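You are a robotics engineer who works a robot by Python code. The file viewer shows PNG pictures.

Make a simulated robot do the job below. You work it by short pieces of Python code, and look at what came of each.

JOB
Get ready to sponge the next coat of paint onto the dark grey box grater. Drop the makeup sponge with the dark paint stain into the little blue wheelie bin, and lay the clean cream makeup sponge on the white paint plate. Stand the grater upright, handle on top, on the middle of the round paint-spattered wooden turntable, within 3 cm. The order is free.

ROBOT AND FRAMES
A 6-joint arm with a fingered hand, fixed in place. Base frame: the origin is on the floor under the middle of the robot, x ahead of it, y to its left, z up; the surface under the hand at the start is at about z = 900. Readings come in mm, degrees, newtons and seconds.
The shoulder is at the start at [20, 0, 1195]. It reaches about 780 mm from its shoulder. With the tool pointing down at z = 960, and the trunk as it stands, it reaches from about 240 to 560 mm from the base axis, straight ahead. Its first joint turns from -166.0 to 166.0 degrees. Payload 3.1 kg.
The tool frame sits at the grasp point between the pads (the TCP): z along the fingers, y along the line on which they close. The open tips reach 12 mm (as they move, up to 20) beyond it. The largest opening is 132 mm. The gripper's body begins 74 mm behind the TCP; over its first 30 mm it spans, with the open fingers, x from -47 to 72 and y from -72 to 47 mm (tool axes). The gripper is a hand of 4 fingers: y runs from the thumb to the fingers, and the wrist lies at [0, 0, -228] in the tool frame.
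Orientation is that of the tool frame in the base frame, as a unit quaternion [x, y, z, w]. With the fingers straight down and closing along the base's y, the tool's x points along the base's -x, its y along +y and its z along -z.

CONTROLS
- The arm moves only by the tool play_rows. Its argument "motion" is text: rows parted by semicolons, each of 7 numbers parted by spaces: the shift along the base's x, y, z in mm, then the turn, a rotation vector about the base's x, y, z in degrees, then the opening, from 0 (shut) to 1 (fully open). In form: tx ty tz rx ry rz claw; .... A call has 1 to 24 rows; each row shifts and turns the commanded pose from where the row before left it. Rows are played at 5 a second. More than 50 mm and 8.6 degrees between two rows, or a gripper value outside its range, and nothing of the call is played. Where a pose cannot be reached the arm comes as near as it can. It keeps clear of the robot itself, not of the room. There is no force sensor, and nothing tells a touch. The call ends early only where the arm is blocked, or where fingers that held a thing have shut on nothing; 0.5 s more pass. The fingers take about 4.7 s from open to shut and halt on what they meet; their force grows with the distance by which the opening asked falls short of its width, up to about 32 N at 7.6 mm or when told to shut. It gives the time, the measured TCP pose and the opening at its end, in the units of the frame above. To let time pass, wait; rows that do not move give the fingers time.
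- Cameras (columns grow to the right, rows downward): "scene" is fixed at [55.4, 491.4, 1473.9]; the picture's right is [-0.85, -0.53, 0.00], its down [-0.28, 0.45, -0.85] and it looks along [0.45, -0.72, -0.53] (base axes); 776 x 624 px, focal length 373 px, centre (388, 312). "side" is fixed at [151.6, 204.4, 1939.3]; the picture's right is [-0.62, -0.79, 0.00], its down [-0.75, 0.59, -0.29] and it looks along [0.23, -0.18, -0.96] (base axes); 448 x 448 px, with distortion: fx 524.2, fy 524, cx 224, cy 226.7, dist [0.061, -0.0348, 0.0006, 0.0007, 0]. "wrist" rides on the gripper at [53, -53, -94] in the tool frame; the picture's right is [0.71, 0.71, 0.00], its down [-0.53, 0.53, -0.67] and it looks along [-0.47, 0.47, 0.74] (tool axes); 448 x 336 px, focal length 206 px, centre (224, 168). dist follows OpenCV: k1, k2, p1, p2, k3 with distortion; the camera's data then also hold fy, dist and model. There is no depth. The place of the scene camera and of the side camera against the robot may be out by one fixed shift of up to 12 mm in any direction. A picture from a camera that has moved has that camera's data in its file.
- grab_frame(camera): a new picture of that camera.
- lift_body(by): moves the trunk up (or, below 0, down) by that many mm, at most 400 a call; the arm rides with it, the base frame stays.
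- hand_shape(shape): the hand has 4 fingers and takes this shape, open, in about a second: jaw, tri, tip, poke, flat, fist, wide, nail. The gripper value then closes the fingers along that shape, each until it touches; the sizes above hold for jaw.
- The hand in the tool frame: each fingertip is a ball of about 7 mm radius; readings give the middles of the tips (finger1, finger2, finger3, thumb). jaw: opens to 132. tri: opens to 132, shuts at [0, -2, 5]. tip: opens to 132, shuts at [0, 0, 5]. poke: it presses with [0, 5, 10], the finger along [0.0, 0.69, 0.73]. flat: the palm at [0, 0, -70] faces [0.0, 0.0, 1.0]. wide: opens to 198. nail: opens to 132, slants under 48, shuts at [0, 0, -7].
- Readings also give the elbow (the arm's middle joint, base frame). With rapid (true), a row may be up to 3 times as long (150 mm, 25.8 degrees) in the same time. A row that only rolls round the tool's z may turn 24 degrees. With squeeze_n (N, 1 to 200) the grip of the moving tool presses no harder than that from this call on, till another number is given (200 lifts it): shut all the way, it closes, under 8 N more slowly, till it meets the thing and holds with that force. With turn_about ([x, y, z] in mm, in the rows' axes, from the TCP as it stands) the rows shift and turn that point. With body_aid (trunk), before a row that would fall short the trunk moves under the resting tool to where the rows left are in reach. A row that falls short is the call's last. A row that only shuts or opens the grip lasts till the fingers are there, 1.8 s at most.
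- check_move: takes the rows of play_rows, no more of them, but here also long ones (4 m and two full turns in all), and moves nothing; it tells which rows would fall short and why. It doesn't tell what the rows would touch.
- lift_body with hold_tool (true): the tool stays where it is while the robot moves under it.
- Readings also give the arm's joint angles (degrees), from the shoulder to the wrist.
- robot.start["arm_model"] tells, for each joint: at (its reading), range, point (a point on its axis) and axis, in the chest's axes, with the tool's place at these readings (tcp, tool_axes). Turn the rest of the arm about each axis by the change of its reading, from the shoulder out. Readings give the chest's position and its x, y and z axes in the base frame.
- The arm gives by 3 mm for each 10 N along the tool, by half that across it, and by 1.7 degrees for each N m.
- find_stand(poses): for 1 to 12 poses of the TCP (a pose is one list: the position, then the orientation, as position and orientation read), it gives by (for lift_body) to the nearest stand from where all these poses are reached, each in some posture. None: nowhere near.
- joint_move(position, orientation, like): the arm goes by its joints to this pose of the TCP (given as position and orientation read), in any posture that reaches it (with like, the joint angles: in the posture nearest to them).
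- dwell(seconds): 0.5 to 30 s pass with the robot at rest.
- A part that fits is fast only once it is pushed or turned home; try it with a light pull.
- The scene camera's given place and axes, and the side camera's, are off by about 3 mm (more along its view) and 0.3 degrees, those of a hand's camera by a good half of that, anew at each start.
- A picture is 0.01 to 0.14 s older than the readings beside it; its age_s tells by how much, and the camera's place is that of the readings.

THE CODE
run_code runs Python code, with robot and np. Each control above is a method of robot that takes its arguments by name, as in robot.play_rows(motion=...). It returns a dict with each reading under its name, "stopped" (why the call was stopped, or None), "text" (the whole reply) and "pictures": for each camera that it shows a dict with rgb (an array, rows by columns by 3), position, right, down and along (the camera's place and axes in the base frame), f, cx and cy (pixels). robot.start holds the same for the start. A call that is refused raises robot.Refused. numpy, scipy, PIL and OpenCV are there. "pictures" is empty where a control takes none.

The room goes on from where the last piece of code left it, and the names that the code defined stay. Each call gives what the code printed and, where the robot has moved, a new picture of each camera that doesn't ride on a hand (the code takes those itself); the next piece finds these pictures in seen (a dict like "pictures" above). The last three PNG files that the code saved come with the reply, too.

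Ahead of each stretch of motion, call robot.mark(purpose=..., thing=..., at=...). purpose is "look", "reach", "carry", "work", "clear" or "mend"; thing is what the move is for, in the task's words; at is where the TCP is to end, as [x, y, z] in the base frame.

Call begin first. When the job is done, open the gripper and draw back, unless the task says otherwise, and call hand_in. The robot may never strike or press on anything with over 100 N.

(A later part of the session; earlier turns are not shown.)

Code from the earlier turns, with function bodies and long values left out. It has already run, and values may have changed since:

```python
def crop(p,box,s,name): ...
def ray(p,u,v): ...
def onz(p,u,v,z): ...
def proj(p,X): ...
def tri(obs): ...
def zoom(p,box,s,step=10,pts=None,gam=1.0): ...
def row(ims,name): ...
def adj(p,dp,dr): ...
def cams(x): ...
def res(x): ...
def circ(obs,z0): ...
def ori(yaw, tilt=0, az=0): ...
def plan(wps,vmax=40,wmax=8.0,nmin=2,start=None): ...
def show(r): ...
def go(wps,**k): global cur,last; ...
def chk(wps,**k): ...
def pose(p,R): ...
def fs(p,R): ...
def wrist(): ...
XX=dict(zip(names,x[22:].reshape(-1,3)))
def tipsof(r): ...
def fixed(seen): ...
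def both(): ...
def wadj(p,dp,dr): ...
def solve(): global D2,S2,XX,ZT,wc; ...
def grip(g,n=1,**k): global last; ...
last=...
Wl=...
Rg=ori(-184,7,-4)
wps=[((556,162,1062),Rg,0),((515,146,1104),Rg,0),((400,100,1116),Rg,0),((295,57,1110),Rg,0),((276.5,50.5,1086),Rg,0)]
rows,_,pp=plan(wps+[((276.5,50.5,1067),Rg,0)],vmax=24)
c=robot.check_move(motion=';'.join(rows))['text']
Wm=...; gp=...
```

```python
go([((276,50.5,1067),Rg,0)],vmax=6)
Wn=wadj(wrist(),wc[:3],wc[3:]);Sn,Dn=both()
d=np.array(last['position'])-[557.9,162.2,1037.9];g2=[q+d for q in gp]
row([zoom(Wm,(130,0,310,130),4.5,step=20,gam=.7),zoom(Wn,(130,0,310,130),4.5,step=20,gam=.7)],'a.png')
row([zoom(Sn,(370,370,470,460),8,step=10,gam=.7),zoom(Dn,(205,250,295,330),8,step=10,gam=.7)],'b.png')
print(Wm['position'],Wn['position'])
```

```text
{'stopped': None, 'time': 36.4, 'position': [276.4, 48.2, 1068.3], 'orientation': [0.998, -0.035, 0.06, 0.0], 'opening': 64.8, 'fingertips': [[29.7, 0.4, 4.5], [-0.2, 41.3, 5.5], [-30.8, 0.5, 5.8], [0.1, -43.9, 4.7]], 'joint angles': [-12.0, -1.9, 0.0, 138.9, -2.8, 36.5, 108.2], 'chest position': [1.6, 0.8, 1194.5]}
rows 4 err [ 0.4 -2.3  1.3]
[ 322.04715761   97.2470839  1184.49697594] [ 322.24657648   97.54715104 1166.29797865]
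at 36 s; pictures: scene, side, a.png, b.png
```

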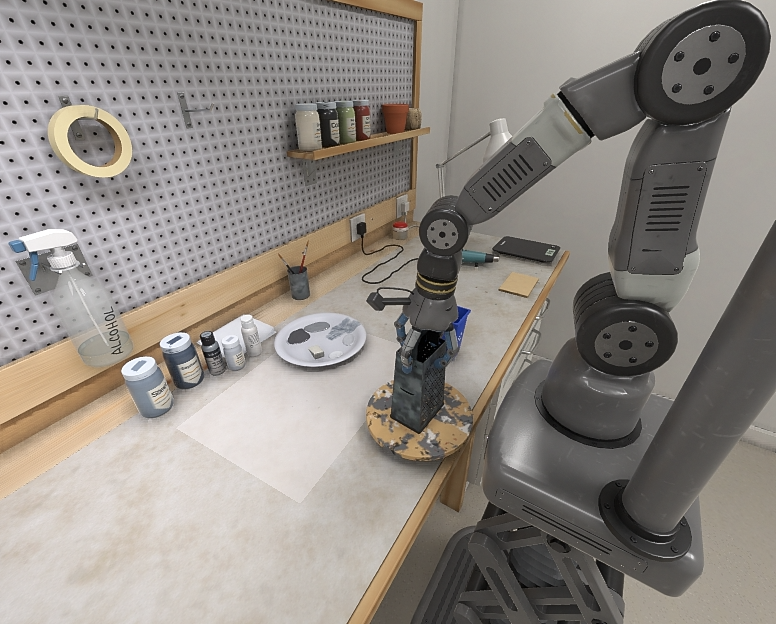

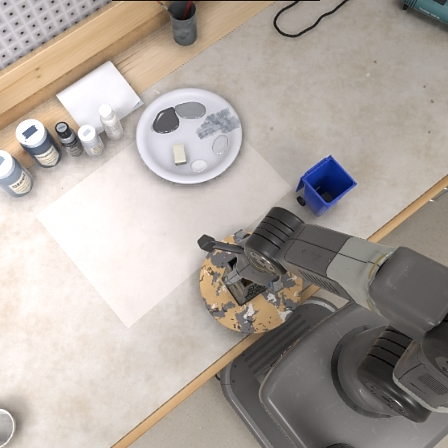

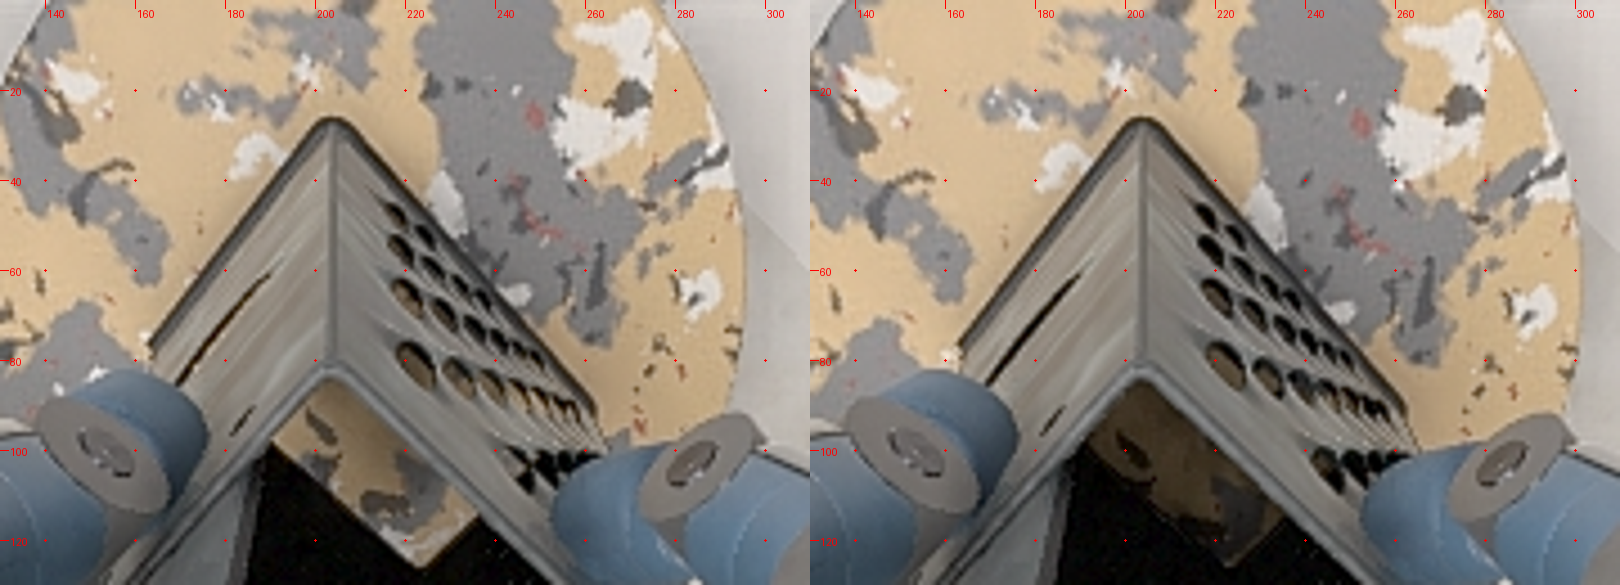

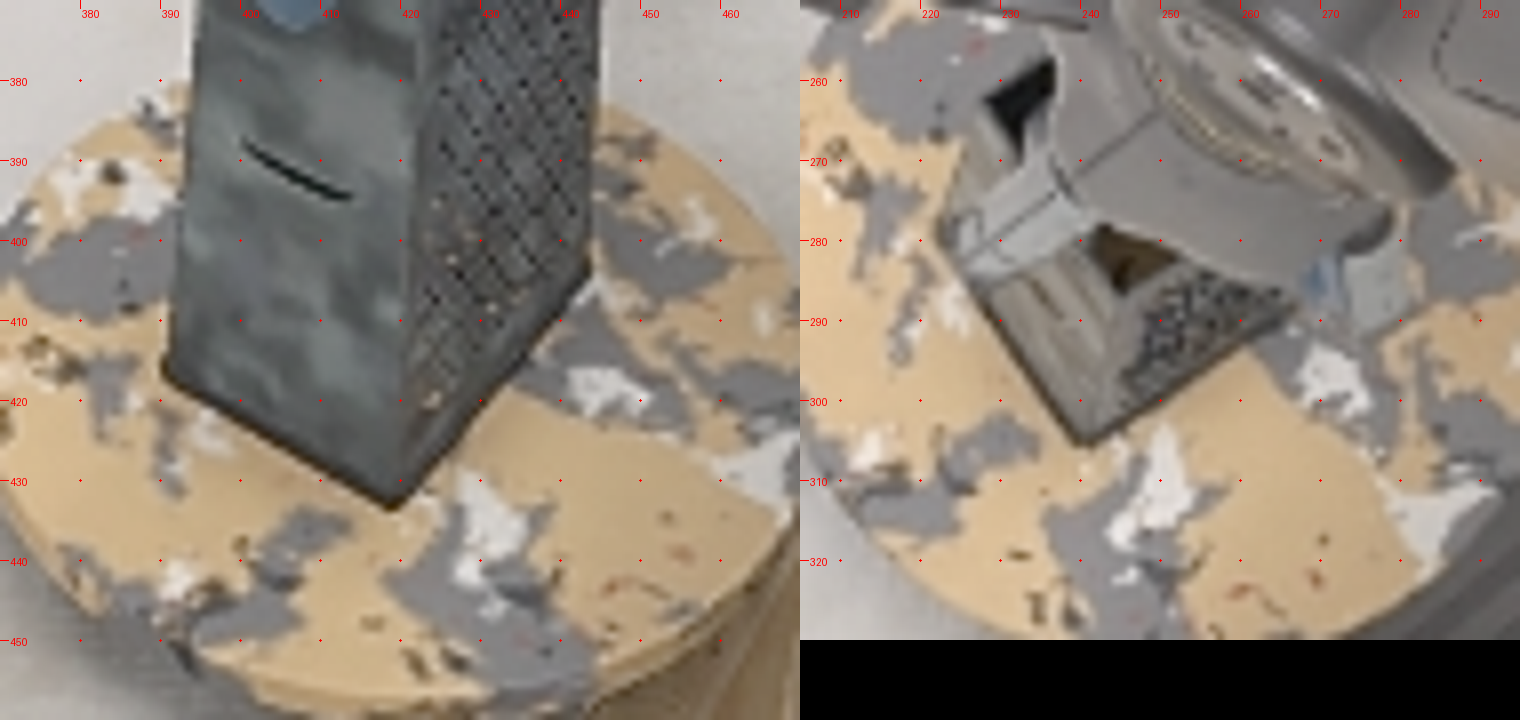

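```python
print(tri([(Sn,419,434),(Dn,240.8,306.2)]))
robot.mark(purpose='clear',thing='dark grey box grater',at=[300,45,1230])
wps=[((276,50.5,1145),Rg,1),((300,45,1230),ori(-184,3,-4),1)]
chk(wps,vmax=30)
grip(.85)
if last['opening']>100: go(wps,vmax=30)
Wo=wadj(wrist(),wc[:3],wc[3:]);So,Do=both()
row([zoom(So,(260,280,490,470),4,step=20,pts=[[275.7,48.6,931]]),zoom(Do,(120,80,370,345),3,step=20)],'a.png')
row([zoom(So,(370,370,470,460),8,step=10,gam=.7),zoom(Wo,(0,0,448,336),1.9,step=40,gam=.7)],'b.png')
```

```text
(array([250.6,  94.2, 931.5]), [0.7, 0.7])
7 every row is in reach
fingertips at the last pose, as now bent (base frame): [[329.0, 42.0, 1227.0], [296.0, 3.0, 1226.0], [268.0, 46.0, 1224.0], [302.0, 88.0, 1226.0]]
{'stopped': None, 'time': 37.8, 'position': [275.1, 49.6, 1067.5], 'orientation': [0.998, -0.035, 0.06, 0.0], 'opening': 112.1, 'fingertips': [[63.7, 0.8, 4.9], [-0.5, 62.8, 4.8], [-62.8, 0.0, 5.2], [-0.3, -63.4, 5.4]], 'joint angles': [-12.1, -1.8, 0.0, 139.0, -2.8, 36.2, 108.3], 'chest position': [1.4, 0.7, 1194.5]}
{'stopped': None, 'time': 39.7, 'position': [298.0, 44.6, 1231.1], 'orientation': [0.999, -0.034, 0.025, -0.001], 'opening': 131.4, 'fingertips': [[71.2, 0.0, 4.8], [-0.1, 73.2, 4.4], [-72.6, 0.3, 5.3], [0.4, -72.3, 5.6]], 'joint angles': [-9.2, -7.7, 0.0, 107.1, -0.3, 77.7, 103.1], 'chest position': [1.5, 0.7, 1194.5]}
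rows 7 err [-2.  -0.4  1.1]
at 40 s; pictures: scene, side, a.png, b.png
```

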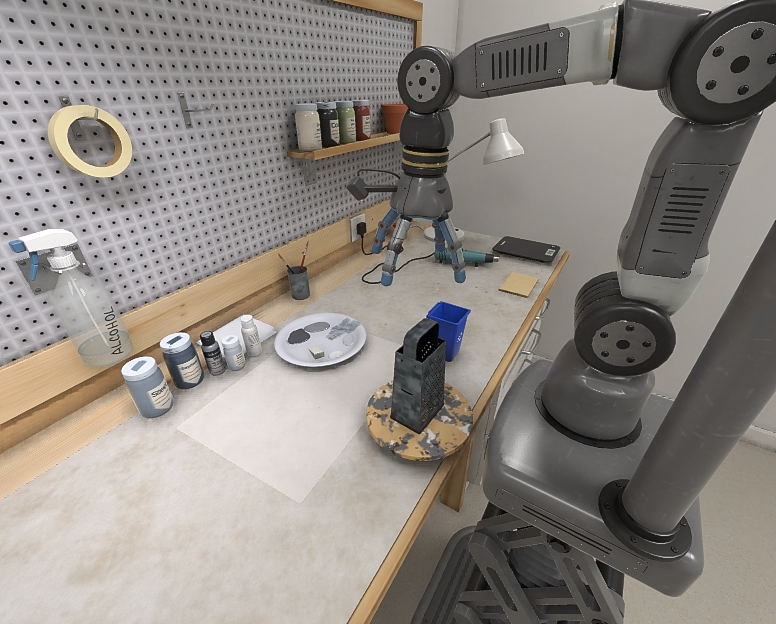

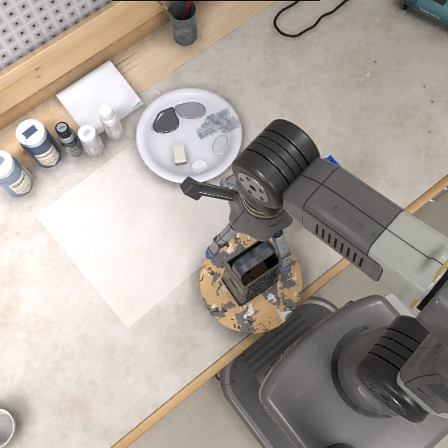

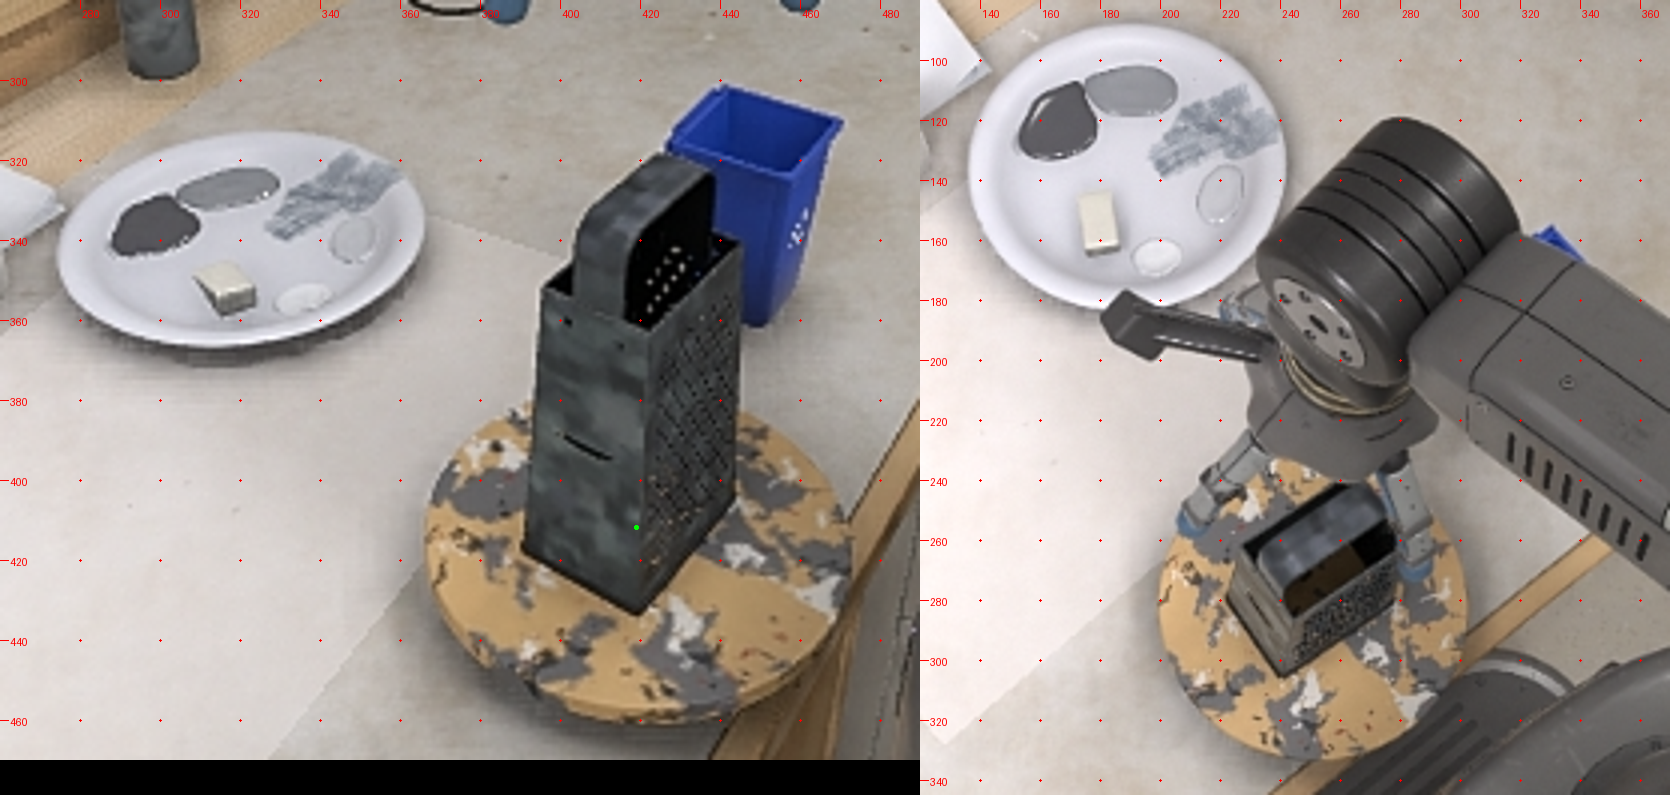

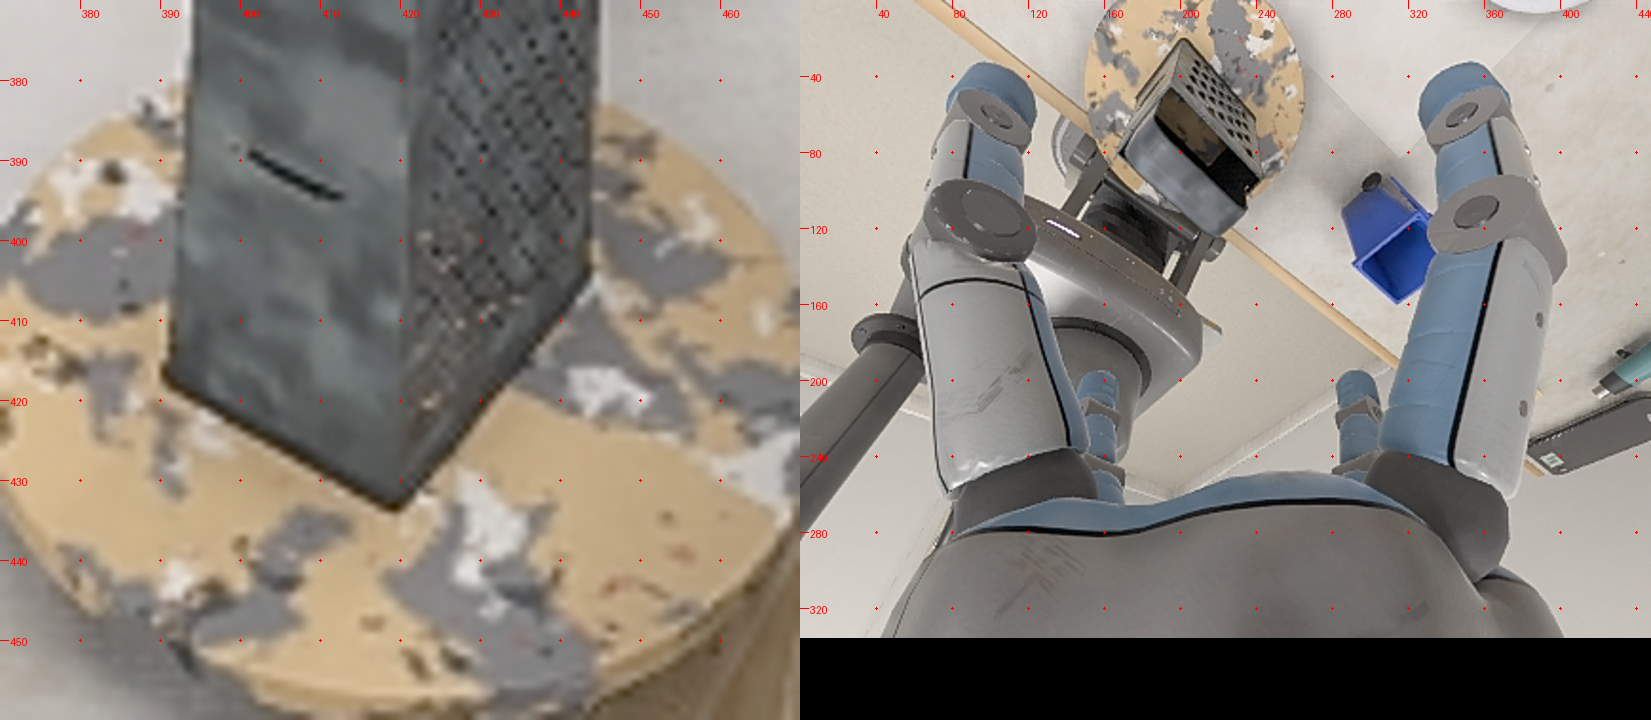

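```python
c=(onz(So,390,417.5,931)+onz(So,444.3,404,931))/2
print(c.round(1),np.linalg.norm(c[:2]-[275.7,48.6]).round(1))
```

```text
[279.4  47.3 931. ] 4.0
at 40 s; pictures: none, as the robot has not moved
```

Request:
hand_in()

```text
Handed in.
```

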